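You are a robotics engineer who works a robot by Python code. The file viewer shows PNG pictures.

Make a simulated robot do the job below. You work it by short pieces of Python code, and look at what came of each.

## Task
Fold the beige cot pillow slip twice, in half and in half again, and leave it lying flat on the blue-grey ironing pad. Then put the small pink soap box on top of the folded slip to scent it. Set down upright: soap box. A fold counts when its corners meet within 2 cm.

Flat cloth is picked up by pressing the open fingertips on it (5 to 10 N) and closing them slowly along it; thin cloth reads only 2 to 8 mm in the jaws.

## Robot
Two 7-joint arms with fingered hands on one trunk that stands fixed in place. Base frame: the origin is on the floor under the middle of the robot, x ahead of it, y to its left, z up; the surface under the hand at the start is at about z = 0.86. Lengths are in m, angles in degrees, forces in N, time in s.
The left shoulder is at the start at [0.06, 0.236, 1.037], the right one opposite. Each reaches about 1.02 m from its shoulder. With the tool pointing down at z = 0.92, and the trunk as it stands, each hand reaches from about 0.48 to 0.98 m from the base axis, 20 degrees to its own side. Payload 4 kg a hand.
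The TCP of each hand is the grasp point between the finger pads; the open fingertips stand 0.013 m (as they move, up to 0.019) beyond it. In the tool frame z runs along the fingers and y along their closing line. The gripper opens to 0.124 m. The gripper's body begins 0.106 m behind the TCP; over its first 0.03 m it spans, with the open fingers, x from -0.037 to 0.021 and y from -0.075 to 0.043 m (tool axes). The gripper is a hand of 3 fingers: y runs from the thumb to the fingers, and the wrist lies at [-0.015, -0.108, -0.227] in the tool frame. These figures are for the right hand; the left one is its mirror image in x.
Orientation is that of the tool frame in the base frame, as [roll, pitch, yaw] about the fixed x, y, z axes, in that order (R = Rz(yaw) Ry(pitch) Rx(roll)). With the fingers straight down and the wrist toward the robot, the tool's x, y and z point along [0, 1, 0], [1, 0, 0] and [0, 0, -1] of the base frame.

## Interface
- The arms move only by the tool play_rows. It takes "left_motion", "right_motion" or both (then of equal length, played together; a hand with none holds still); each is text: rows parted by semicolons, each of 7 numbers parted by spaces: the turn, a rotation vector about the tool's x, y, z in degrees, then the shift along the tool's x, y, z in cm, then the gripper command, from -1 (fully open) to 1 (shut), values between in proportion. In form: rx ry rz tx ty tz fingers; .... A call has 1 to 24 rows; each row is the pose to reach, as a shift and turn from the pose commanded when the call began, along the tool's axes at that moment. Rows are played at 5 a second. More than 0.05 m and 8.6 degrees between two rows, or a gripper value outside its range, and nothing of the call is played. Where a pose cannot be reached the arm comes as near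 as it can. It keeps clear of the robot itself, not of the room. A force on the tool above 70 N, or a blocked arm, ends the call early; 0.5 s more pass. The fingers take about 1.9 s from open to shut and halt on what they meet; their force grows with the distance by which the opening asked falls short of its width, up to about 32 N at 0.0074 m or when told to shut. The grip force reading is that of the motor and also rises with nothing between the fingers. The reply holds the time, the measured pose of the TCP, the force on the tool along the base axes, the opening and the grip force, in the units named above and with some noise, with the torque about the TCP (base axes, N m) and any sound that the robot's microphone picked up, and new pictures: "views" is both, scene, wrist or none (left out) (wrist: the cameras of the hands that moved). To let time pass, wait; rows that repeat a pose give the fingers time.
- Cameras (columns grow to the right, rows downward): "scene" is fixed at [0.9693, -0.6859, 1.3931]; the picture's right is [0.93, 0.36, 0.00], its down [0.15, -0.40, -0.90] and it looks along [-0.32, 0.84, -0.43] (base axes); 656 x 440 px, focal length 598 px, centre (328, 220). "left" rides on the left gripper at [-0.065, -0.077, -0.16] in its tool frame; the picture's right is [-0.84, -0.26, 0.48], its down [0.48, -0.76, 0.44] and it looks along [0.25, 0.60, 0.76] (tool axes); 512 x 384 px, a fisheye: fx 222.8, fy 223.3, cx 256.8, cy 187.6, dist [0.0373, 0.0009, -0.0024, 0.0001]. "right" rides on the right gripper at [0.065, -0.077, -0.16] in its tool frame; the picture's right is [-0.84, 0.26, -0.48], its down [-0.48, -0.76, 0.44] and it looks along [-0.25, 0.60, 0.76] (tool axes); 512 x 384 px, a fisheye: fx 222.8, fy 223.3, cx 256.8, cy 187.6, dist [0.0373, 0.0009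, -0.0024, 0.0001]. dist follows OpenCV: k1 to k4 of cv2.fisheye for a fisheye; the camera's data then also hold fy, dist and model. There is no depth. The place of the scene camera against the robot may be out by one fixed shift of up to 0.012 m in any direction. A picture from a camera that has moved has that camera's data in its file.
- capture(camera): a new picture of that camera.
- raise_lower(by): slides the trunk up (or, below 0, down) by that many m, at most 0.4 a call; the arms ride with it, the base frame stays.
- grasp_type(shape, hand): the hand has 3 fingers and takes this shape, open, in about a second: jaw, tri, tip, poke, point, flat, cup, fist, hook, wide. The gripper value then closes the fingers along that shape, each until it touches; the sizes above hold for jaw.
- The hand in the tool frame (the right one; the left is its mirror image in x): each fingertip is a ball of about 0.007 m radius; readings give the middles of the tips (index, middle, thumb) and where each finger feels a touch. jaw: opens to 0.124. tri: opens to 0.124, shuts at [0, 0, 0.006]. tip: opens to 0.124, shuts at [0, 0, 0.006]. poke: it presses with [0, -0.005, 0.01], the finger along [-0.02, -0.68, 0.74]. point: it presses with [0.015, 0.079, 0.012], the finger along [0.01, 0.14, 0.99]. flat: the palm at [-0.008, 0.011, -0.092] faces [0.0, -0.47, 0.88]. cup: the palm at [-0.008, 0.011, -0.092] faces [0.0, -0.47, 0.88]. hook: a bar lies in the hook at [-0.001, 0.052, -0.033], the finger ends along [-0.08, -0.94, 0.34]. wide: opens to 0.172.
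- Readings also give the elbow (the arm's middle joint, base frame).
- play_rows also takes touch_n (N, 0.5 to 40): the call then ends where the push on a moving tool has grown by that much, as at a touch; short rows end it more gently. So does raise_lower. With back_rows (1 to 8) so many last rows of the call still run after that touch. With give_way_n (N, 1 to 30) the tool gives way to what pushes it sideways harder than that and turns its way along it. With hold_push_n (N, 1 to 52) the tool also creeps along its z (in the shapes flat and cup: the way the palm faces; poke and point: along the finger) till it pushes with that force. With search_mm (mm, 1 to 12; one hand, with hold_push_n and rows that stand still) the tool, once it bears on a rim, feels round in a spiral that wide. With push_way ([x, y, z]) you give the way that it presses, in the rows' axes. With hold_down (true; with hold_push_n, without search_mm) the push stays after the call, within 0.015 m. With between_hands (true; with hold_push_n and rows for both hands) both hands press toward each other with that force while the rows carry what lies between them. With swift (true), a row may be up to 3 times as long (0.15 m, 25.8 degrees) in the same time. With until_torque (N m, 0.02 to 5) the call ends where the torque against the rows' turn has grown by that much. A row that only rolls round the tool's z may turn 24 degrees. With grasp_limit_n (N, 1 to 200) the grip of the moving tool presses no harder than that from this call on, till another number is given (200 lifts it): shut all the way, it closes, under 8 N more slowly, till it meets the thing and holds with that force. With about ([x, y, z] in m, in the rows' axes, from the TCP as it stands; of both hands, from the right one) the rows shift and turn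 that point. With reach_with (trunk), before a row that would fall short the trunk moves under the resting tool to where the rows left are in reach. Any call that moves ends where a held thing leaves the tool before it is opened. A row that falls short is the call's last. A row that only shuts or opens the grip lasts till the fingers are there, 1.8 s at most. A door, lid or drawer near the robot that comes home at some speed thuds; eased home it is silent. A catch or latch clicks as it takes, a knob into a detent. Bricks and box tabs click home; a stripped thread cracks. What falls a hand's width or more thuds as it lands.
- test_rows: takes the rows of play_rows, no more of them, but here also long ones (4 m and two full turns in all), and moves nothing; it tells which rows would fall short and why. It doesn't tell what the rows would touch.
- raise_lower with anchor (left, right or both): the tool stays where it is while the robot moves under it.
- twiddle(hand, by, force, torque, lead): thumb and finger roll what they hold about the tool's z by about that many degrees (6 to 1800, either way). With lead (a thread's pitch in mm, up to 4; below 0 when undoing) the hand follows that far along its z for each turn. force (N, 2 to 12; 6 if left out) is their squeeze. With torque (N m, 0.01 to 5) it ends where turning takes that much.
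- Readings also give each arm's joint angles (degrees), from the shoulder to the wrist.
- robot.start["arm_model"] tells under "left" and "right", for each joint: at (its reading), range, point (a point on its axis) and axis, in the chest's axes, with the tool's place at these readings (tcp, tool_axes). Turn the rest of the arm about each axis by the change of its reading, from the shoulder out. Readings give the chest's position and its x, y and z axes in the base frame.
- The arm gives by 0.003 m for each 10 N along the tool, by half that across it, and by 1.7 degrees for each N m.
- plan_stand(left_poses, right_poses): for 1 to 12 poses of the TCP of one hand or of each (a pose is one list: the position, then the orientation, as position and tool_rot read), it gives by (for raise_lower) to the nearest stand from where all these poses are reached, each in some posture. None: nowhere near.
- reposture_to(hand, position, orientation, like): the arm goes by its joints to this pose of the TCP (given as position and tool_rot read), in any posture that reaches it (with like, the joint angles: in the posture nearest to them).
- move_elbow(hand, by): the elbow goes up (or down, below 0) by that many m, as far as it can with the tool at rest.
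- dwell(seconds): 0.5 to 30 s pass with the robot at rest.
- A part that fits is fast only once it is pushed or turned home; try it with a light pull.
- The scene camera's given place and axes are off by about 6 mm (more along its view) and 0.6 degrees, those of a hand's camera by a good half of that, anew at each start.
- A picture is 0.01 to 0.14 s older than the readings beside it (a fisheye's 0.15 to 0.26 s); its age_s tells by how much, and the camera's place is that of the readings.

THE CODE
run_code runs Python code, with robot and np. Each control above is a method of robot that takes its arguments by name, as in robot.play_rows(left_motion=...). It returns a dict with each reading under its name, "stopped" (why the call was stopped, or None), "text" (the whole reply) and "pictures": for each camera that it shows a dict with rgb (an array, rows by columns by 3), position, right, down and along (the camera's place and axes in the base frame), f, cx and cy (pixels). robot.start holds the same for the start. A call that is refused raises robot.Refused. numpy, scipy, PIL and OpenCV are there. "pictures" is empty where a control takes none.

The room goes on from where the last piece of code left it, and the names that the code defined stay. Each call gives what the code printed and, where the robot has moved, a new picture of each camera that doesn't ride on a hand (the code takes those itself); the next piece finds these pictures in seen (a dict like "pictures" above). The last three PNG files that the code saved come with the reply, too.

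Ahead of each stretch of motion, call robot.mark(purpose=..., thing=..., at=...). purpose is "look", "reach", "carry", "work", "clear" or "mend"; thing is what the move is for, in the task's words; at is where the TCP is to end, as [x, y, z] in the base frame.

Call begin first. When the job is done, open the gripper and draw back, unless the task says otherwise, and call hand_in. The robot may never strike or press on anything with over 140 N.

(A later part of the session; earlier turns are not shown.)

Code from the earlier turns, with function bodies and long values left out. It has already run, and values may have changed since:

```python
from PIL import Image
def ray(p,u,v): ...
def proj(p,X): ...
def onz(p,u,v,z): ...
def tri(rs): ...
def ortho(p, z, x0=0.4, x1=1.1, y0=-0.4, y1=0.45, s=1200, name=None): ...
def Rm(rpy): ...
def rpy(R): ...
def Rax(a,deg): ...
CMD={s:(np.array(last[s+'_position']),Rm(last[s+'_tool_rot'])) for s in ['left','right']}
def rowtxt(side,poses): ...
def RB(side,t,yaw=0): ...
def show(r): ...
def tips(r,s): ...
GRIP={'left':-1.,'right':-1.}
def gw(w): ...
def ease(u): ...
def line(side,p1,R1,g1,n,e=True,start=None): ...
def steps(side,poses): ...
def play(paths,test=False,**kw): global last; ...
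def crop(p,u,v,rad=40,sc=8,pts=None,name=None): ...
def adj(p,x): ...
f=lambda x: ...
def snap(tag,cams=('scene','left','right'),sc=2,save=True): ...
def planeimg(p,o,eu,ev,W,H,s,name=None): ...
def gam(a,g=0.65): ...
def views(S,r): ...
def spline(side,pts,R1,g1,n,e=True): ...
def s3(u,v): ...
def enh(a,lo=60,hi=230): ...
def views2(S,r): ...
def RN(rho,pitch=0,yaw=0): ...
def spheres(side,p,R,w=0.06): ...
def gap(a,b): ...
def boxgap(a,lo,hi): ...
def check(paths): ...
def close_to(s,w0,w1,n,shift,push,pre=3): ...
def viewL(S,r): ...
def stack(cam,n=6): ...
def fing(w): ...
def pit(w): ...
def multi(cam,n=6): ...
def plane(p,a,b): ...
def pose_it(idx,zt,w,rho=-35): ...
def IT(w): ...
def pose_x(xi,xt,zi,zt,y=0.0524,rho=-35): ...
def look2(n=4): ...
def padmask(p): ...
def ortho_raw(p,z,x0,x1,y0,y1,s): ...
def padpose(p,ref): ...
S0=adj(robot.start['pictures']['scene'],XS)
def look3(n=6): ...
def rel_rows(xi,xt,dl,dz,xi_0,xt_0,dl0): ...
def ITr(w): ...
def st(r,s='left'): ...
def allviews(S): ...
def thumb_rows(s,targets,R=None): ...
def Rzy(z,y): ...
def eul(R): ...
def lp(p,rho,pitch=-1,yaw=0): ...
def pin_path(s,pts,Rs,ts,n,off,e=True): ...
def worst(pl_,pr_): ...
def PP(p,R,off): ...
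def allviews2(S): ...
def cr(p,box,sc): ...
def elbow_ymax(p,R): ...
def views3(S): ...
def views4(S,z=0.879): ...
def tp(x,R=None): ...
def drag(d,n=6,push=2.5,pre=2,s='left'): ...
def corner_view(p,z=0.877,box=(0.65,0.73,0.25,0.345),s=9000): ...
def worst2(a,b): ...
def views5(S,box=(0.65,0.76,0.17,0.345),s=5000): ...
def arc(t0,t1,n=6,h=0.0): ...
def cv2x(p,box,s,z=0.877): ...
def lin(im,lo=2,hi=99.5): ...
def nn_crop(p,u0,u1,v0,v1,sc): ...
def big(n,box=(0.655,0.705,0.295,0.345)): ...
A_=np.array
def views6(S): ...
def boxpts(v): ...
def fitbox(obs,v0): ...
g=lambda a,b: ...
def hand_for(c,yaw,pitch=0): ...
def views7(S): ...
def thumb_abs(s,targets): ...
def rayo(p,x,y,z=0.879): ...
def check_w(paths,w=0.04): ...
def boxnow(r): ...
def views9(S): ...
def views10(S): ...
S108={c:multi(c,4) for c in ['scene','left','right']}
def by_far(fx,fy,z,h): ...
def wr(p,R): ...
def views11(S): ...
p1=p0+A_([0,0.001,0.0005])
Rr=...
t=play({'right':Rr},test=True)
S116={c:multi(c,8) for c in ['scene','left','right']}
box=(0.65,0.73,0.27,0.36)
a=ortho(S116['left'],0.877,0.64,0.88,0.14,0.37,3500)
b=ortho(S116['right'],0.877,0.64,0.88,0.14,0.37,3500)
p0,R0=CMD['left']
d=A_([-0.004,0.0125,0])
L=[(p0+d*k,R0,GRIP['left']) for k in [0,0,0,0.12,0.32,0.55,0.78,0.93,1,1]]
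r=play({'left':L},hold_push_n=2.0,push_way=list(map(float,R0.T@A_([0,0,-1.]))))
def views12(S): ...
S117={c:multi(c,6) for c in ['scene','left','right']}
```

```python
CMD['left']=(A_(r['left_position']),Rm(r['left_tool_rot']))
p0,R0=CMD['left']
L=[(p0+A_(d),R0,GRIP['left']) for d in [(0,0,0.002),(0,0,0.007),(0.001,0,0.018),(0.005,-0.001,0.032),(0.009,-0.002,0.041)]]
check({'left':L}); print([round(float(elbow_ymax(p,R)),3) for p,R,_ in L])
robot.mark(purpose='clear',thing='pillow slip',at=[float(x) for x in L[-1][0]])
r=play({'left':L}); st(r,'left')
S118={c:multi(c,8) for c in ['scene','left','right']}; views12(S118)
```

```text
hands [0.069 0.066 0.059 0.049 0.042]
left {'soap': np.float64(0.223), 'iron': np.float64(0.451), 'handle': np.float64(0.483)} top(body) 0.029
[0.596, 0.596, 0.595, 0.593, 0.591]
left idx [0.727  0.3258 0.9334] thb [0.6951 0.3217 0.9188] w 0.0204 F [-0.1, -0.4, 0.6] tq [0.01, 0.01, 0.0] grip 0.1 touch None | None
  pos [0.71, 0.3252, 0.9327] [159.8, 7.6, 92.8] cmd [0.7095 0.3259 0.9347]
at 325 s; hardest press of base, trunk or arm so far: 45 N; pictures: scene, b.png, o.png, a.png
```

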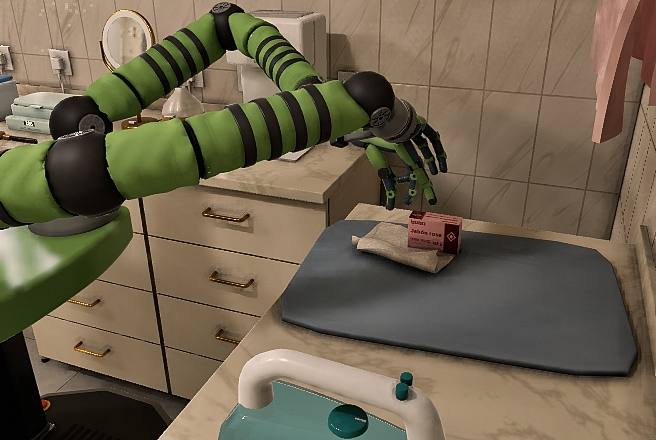

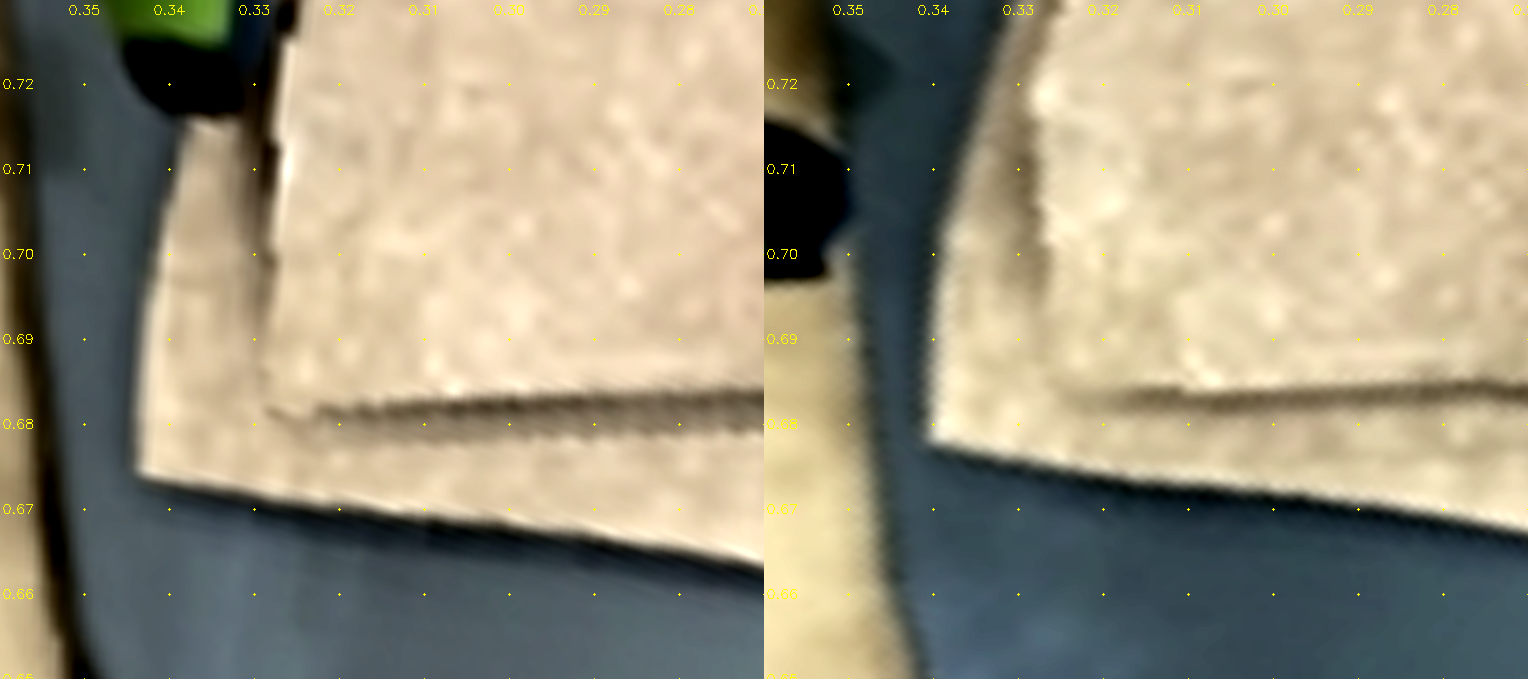

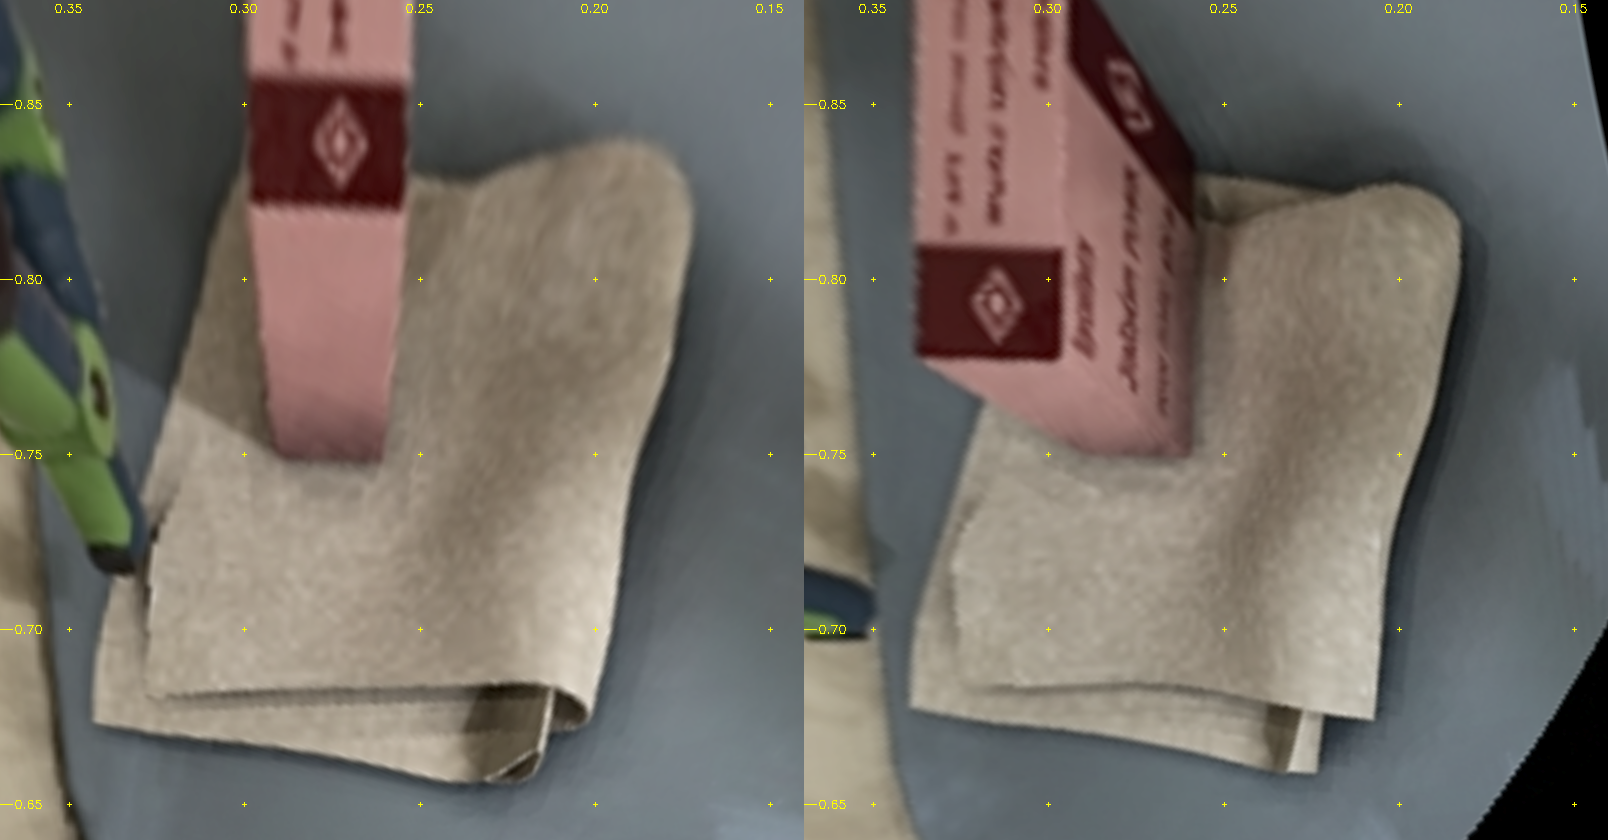

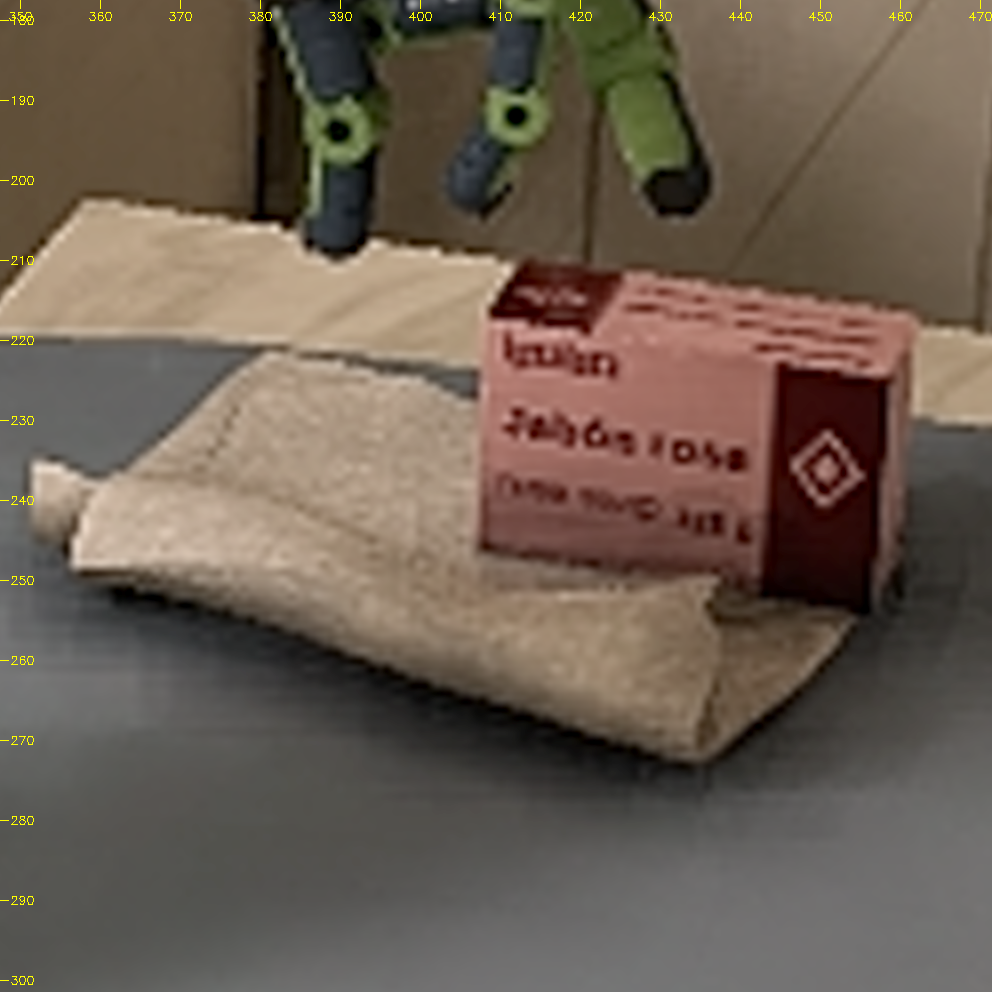

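```python
S118b={'left':multi('left',16),'right':multi('right',12)}
def enh(p,X,rad,sc,g_=0.5):
    uv=proj(p,A_([X]))[0]
    return gam(crop(p,int(uv[0]),int(uv[1]),rad,sc,A_([[0.671,0.340,0.873],[0.670,0.329,0.874]])),g_)
Image.fromarray(np.hstack([enh(S118b['left'],[0.675,0.325,0.875],28,14),enh(S108['left'],[0.675,0.325,0.875],28,14)])).save('b.png')
Image.fromarray(np.hstack([enh(S118b['right'],[0.675,0.325,0.875],28,14),enh(S116['left'],[0.675,0.325,0.875],28,14)])).save('o.png')
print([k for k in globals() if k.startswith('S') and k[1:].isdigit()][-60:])
```

```text
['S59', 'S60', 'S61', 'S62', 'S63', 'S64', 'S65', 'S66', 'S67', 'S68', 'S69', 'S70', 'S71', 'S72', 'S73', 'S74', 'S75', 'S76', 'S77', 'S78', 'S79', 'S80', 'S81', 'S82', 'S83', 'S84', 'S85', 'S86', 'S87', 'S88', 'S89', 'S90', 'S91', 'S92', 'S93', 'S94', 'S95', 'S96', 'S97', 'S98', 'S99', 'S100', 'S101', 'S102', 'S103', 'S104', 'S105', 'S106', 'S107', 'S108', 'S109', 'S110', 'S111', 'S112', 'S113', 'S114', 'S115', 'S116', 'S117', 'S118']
at 325 s; hardest press of base, trunk or arm so far: 45 N; pictures: b.png, o.png
```

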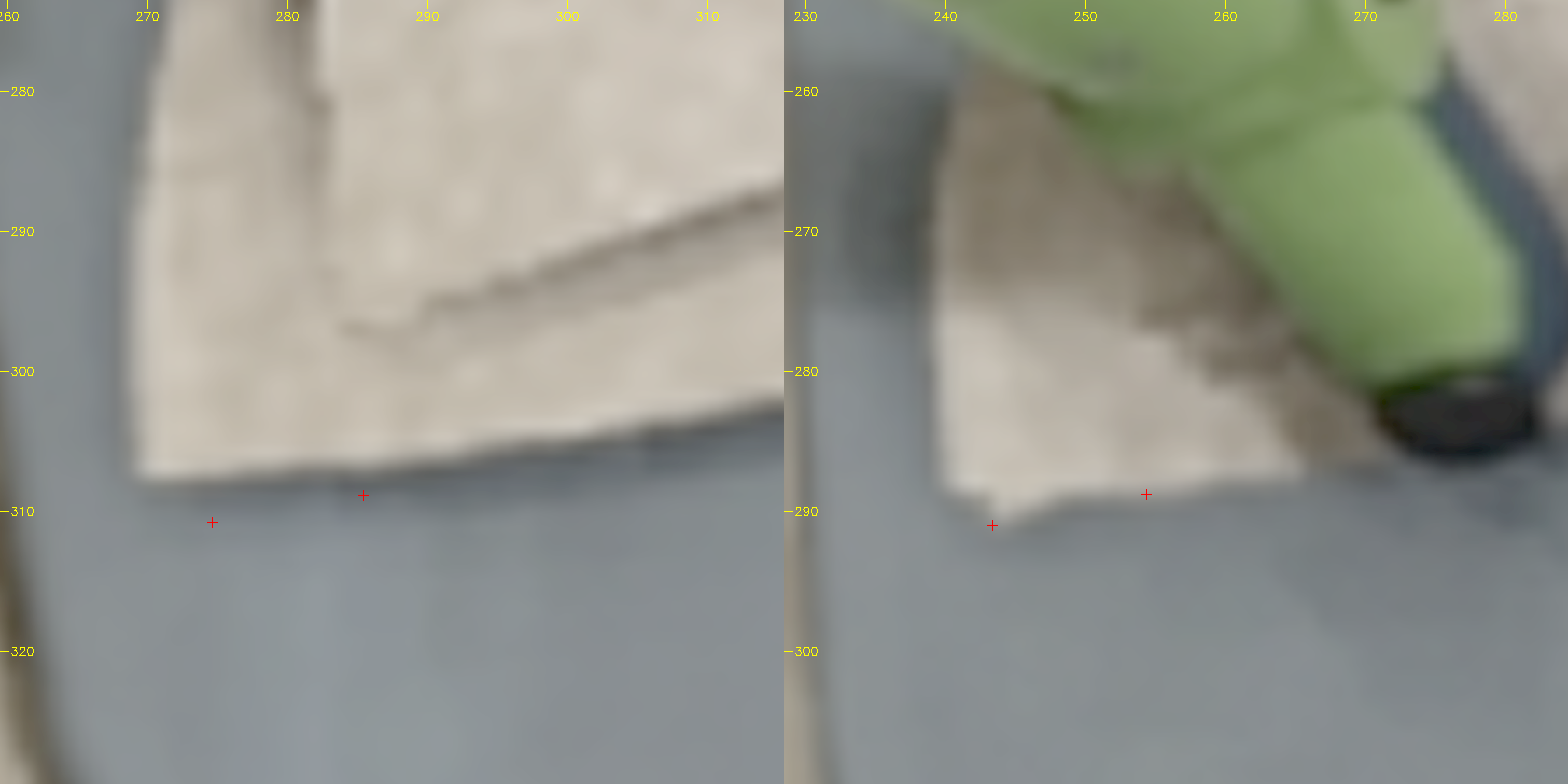

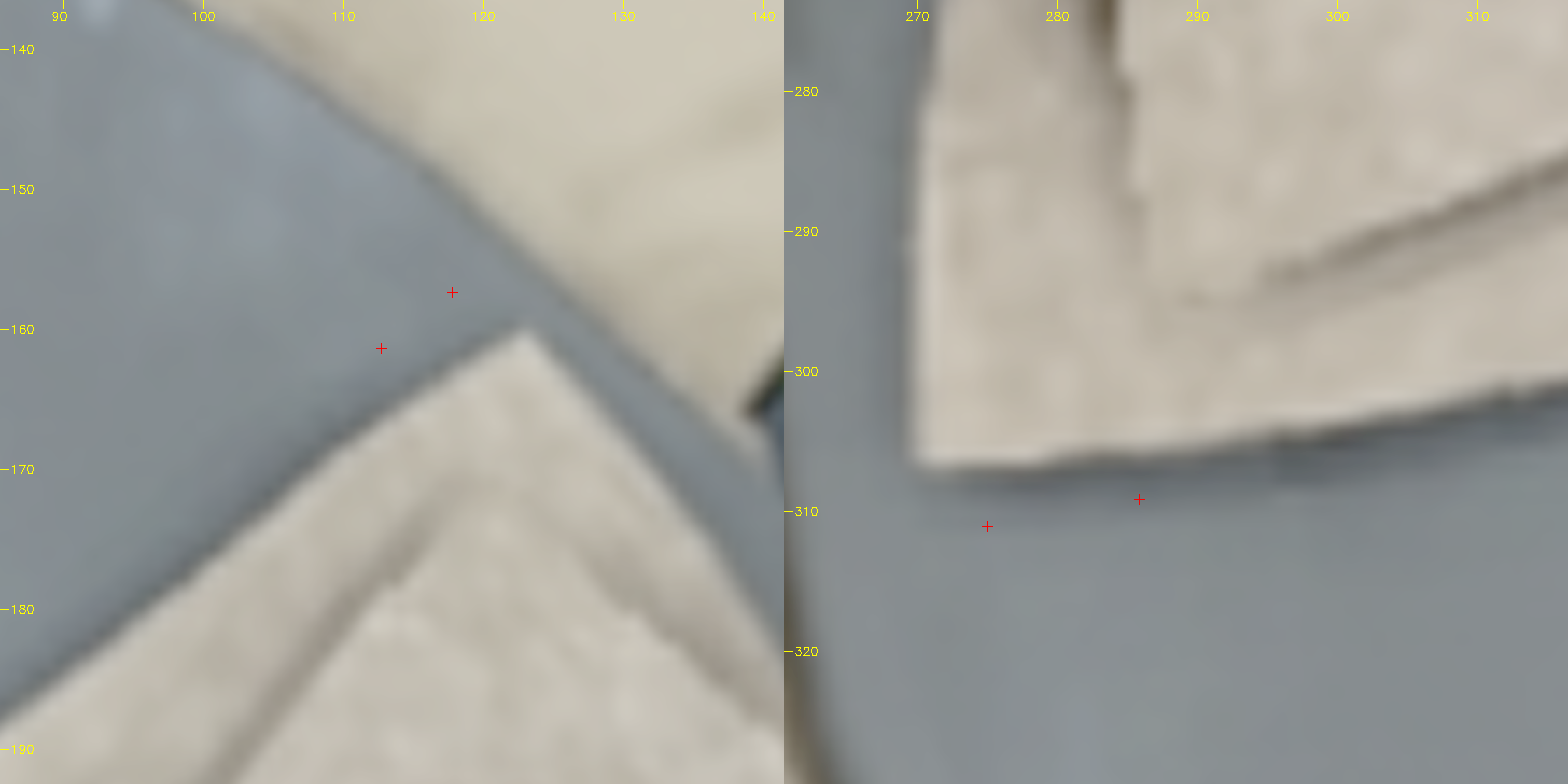

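```python
CMD['left']=(A_(r['left_position']),Rm(r['left_tool_rot']))
L=thumb_abs('left',[(0.6955,0.321,0.912),(0.696,0.319,0.900),(0.696,0.318,0.890),(0.696,0.3175,0.8845),(0.696,0.3175,0.8815)])
robot.mark(purpose='mend',thing='pillow slip',at=[float(x) for x in L[-1][0]+A_([-0.012,0.005,0])])
r=play({'left':L}); st(r,'left')
CMD['left']=(A_(r['left_position']),Rm(r['left_tool_rot']))
p0,R0=CMD['left']
d=A_([-0.0115,0.005,0])
L=[(p0+d*k,R0,GRIP['left']) for k in [0,0,0,0.12,0.32,0.55,0.78,0.93,1,1,1]]
print([round(float(elbow_ymax(p,R)),3) for p,R,_ in L[-1:]])
r=play({'left':L},hold_push_n=3.2,push_way=list(map(float,R0.T@A_([0,0,-1.])))); st(r,'left')
S119={c:multi(c,6) for c in ['scene','left','right']}; views12(S119)
print(padpose(S119['scene'],S0))
```

```text
left idx [0.7284 0.3224 0.8976] thb [0.6965 0.3183 0.883 ] w 0.0204 F [-0.5, 1.4, -0.3] tq [0.03, -0.01, -0.01] grip 0.1 touch None | None
  pos [0.7114, 0.3218, 0.8969] [159.8, 7.6, 92.8] cmd [0.7109 0.321  0.8954]
[0.596]
left idx [0.7177 0.3269 0.894 ] thb [0.6885 0.3242 0.8802] w 0.018 F [1.6, -0.3, 4.1] tq [-0.01, 0.01, -0.01] grip 0.1 touch None | None
  pos [0.7007, 0.3263, 0.8933] [159.8, 7.7, 92.9] cmd [0.7007 0.3263 0.8933]
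[1.86 0.86 1.43]
at 329 s; hardest press of base, trunk or arm so far: 45 N; pictures: scene, b.png, o.png, a.png
```

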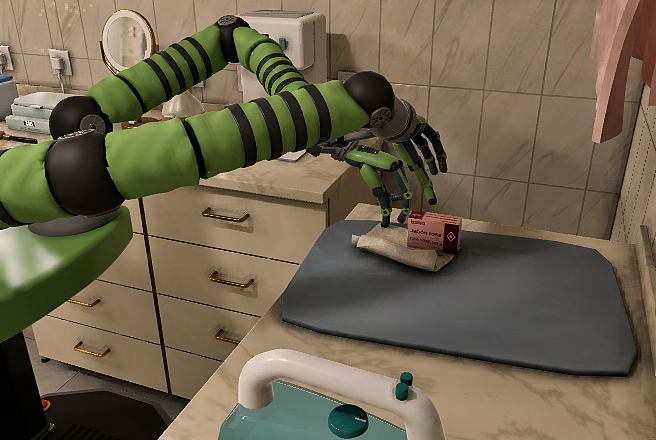

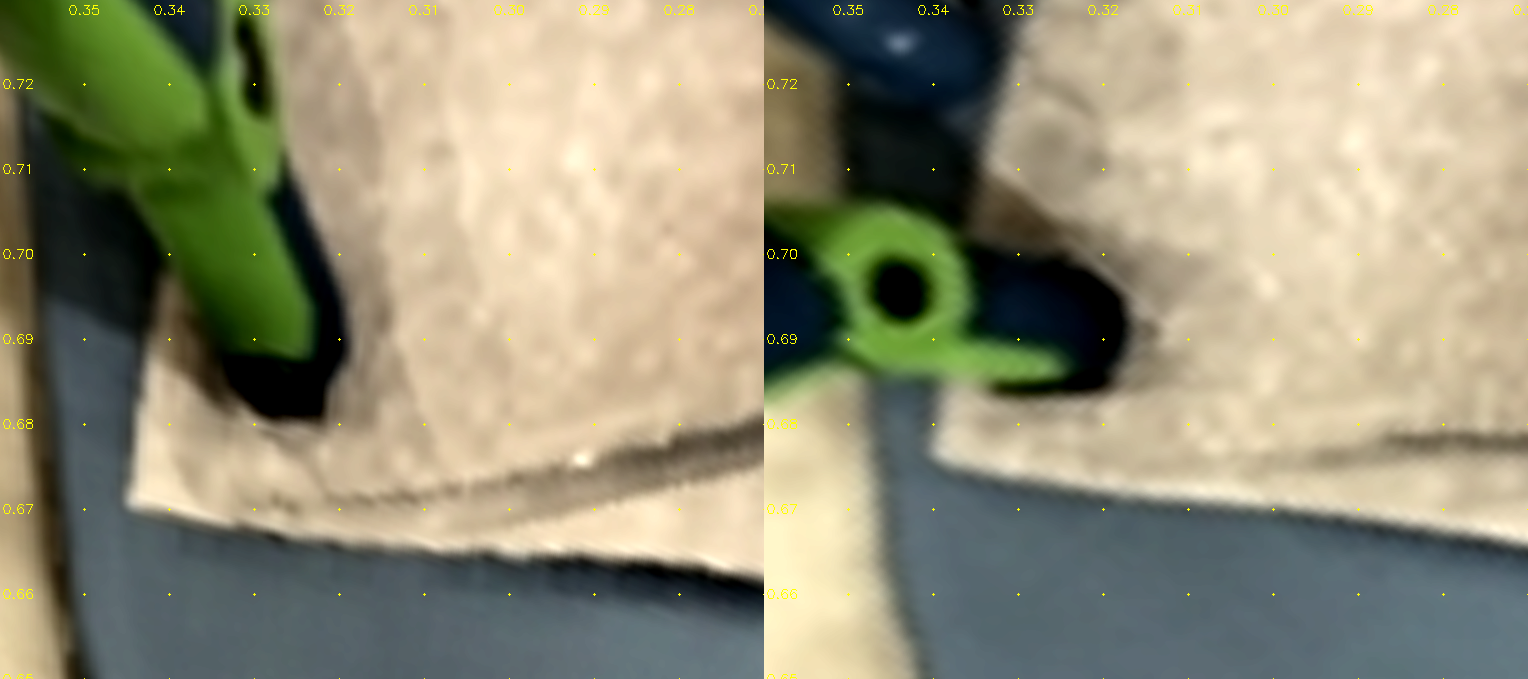

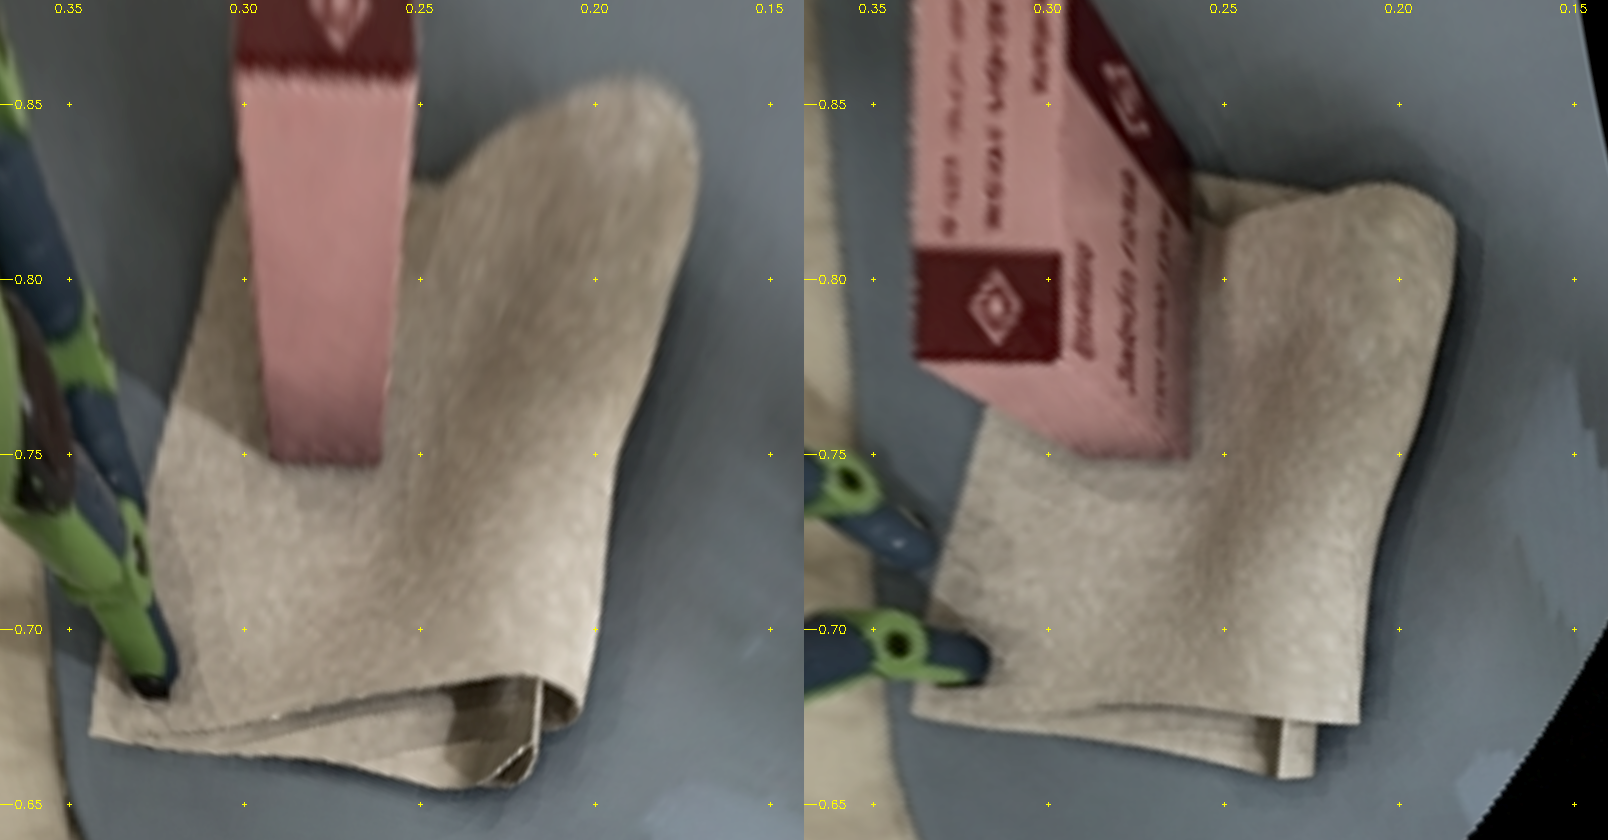

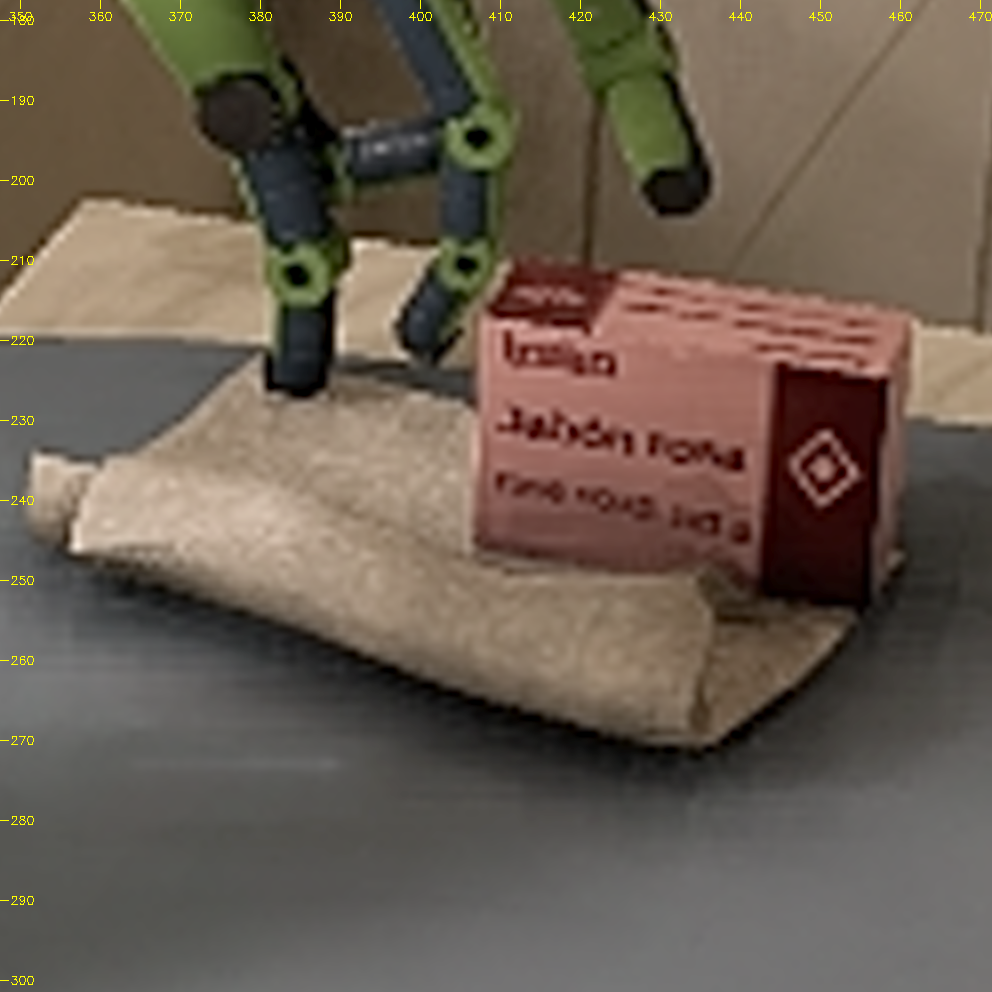

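```python
CMD['left']=(A_(r['left_position']),Rm(r['left_tool_rot']))
p0,R0=CMD['left']
d=A_([-0.003,0.001,0])
L=[(p0+d*k,R0,GRIP['left']) for k in [0.3,0.7,1,1]]
robot.mark(purpose='mend',thing='pillow slip',at=[float(x) for x in L[-1][0]])
r=play({'left':L},hold_push_n=3.2,push_way=list(map(float,R0.T@A_([0,0,-1.])))); st(r,'left')
CMD['left']=(A_(r['left_position']),Rm(r['left_tool_rot']))
p0,R0=CMD['left']
L=[(p0+A_(d),R0,GRIP['left']) for d in [(0,0,0.002),(0,0,0.007),(0.001,0,0.018),(0.006,-0.001,0.032),(0.012,-0.002,0.042)]]
print([round(float(elbow_ymax(p,R)),3) for p,R,_ in L])
robot.mark(purpose='clear',thing='pillow slip',at=[float(x) for x in L[-1][0]])
r=play({'left':L}); st(r,'left')
S120={c:multi(c,8) for c in ['scene','left','right']}; views12(S120)
print(padpose(S120['scene'],S0))
```

```text
left idx [0.7147 0.3286 0.8952] thb [0.6855 0.3259 0.8814] w 0.0185 F [2.8, -1.1, 3.4] tq [-0.03, 0.01, 0.03] grip 0.0 touch None | None
  pos [0.6977, 0.328, 0.8945] [159.8, 7.7, 92.9] cmd [0.6977 0.328  0.8945]
[0.597, 0.597, 0.596, 0.594, 0.591]
left idx [0.7268 0.3274 0.9356] thb [0.6956 0.3236 0.9214] w 0.0198 F [0.7, -0.8, 0.7] tq [-0.01, 0.0, 0.05] grip 0.1 touch None | None
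  pos [0.7098, 0.3268, 0.935] [159.9, 7.6, 92.9] cmd [0.7097 0.326  0.9365]
[1.86 0.86 1.43]
at 331 s; hardest press of base, trunk or arm so far: 45 N; pictures: scene, b.png, o.png, a.png
```

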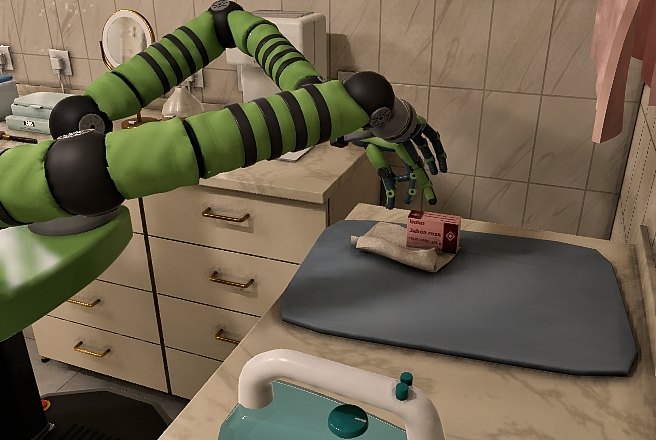

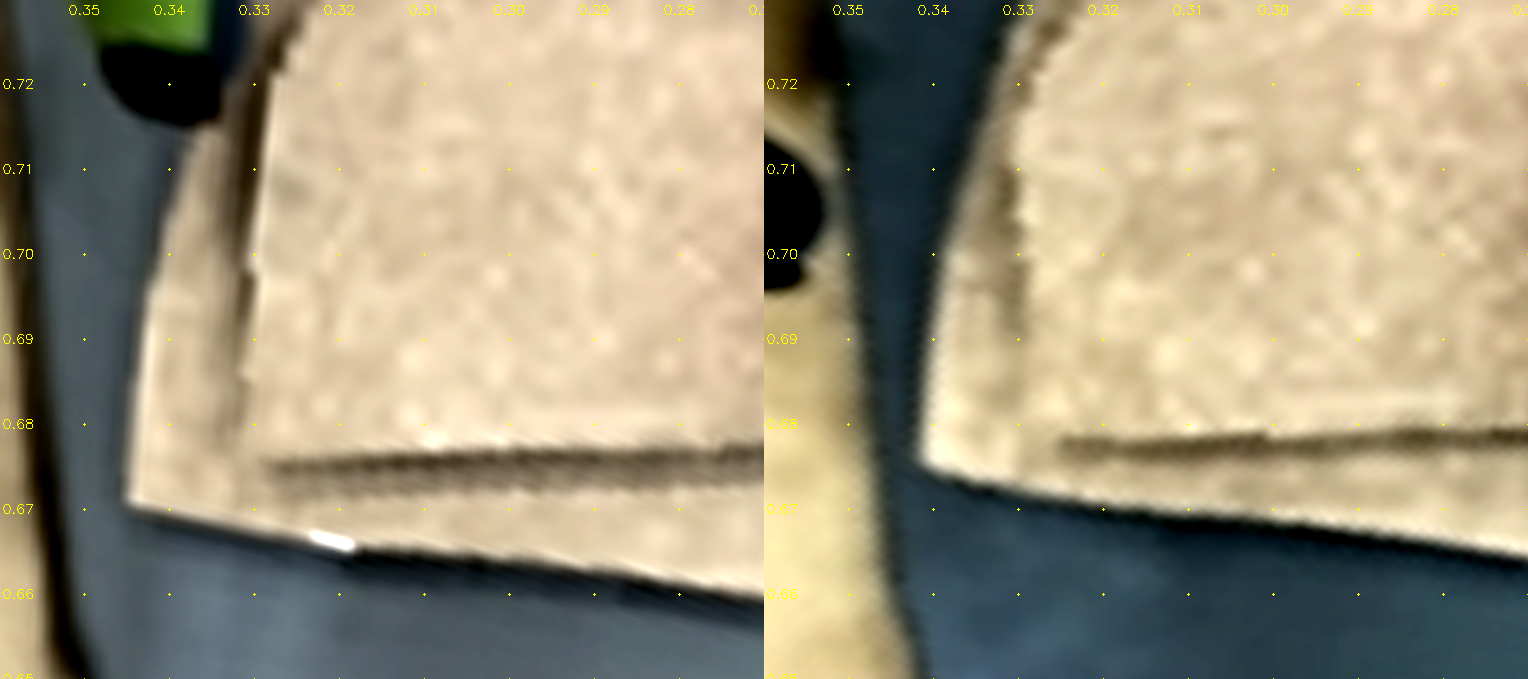

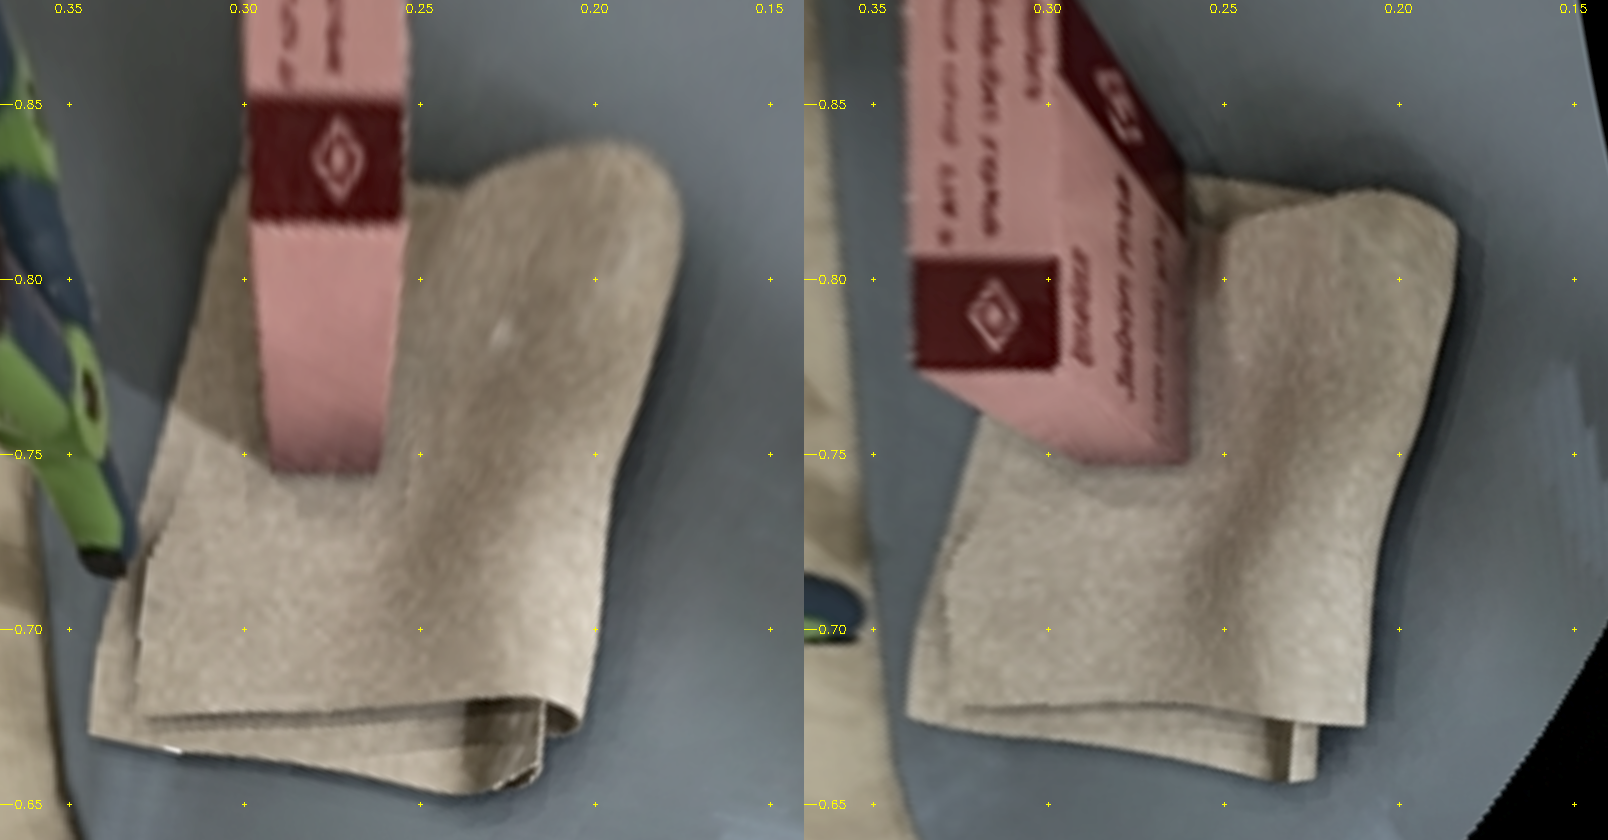

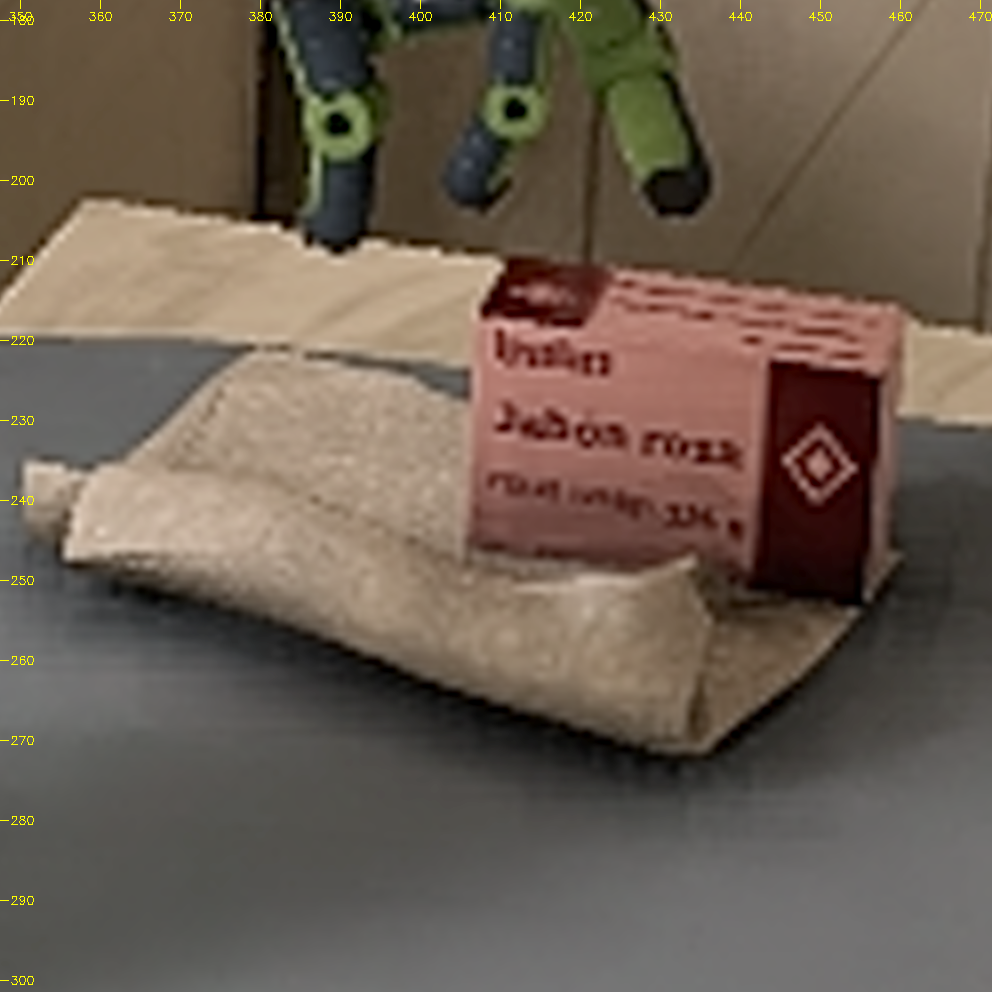

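```python
pl,Rl=CMD['left']; pr,Rr0=CMD['right']
n=10
L=line('left',[0.765,0.365,1.08],Rl,-1.0,n)
Rr=line('right',[0.72,0.07,1.11],Rr0,-1.0,n)
# right leads a little
L=[(pl,Rl,GRIP['left'])]*1+L; Rr=Rr+[Rr[-1]]
check({'left':L,'right':Rr}); print([round(float(elbow_ymax(p,R)),3) for p,R,_ in L])
for p,R,g_ in L[:6]:
    w=(1-g_)*0.062; print(np.round(p+R@A_([0,-w/2-.007,0.006]),3),np.round(p+R@A_([0,w/2+.007,0.005]),3))
t=play({'left':L,'right':Rr},test=True)
```

```text
hands [0.044 0.048 0.059 0.078 0.103 0.109 0.121 0.138 0.153 0.16  0.162]
left {'soap': np.float64(0.234), 'iron': np.float64(0.457), 'handle': np.float64(0.483)} top(body) 0.07
right {'soap': np.float64(0.102), 'iron': np.float64(0.232), 'handle': np.float64(0.228)} top(body) 0.136
[0.591, 0.59, 0.589, 0.586, 0.583, 0.58, 0.576, 0.571, 0.566, 0.563, 0.561]
[0.697 0.324 0.925] [0.726 0.327 0.937]
[0.697 0.325 0.929] [0.729 0.328 0.942]
[0.697 0.327 0.939] [0.738 0.332 0.955]
[0.698 0.332 0.955] [0.751 0.337 0.975]
[0.699 0.336 0.971] [0.765 0.343 0.997]
[0.7   0.341 0.988] [0.779 0.349 1.018]
{'left': (np.float64(0.0212), np.float64(0.0)), 'right': (np.float64(0.0306), np.float64(0.0))}
every row is in reach
left fingertips at the last pose, as now bent (base frame): [[0.78, 0.366, 1.08], [0.736, 0.379, 1.129], [0.75, 0.362, 1.065]]
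right fingertips at the last pose, as now bent (base frame): [[0.71, 0.113, 1.113], [0.726, 0.112, 1.12], [0.726, 0.03, 1.092]]
at 331 s; hardest press of base, trunk or arm so far: 45 N; pictures: scene
```

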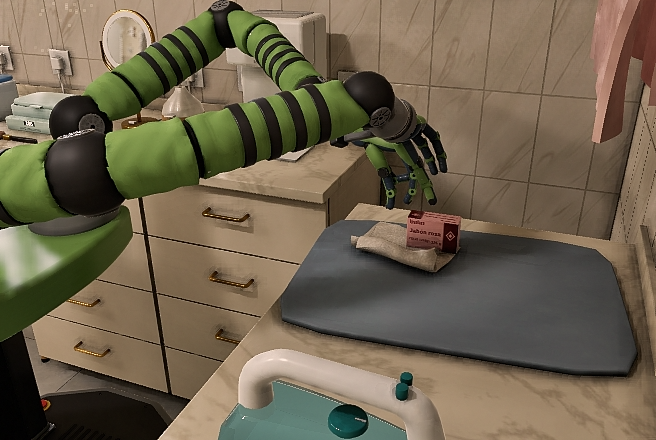

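```python
robot.mark(purpose='clear',thing='pillow slip',at=[0.765,0.365,1.08])
r=play({'left':L,'right':Rr}); st(r,'left'); st(r,'right'); print(r['left_elbow'],r['right_elbow'])
S121={c:multi(c,12) for c in ['scene','left','right']}
a=ortho(S121['left'],0.876,0.64,0.88,0.14,0.37,3500); b=ortho(S121['right'],0.876,0.64,0.88,0.14,0.37,3500)
Image.fromarray(gam(np.hstack([a,b]),0.8)).save('o.png')
Image.fromarray(np.hstack([corner_view(S121['left'],0.876,(0.78,0.87,0.25,0.34),8500),corner_view(S121['left'],0.876,(0.65,0.74,0.27,0.36),8500)])).save('b.png')
Image.fromarray(gam(crop(S121['scene'],410,240,62,8),0.8)).save('a.png')
print(S121['left']['position'],padpose(S121['scene'],S0))
```

```text
left idx [0.8257 0.369  1.0956] thb [0.7067 0.3584 1.0519] w 0.1171 F [0.1, 1.5, -0.3] tq [0.01, 0.0, 0.03] grip 0.1 touch None | None
  pos [0.7632, 0.364, 1.0784] [159.8, 7.6, 92.8] cmd [0.765 0.365 1.08 ]
right idx [0.7061 0.1361 1.1201] thb [0.7252 0.0046 1.0902] w 0.1236 F [-0.5, 0.5, -1.1] tq [0.04, 0.02, 0.01] grip 0.1 touch None | None
  pos [0.7177, 0.0702, 1.1104] [163.1, 25.0, 178.1] cmd [0.72 0.07 1.11]
[0.227, 0.5185, 1.2625] [0.3998, -0.365, 1.1981]
[0.6382 0.3119 1.2107] [1.8  0.91 1.22]
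at 334 s; hardest press of base, trunk or arm so far: 45 N; pictures: scene, o.png, b.png, a.png
```

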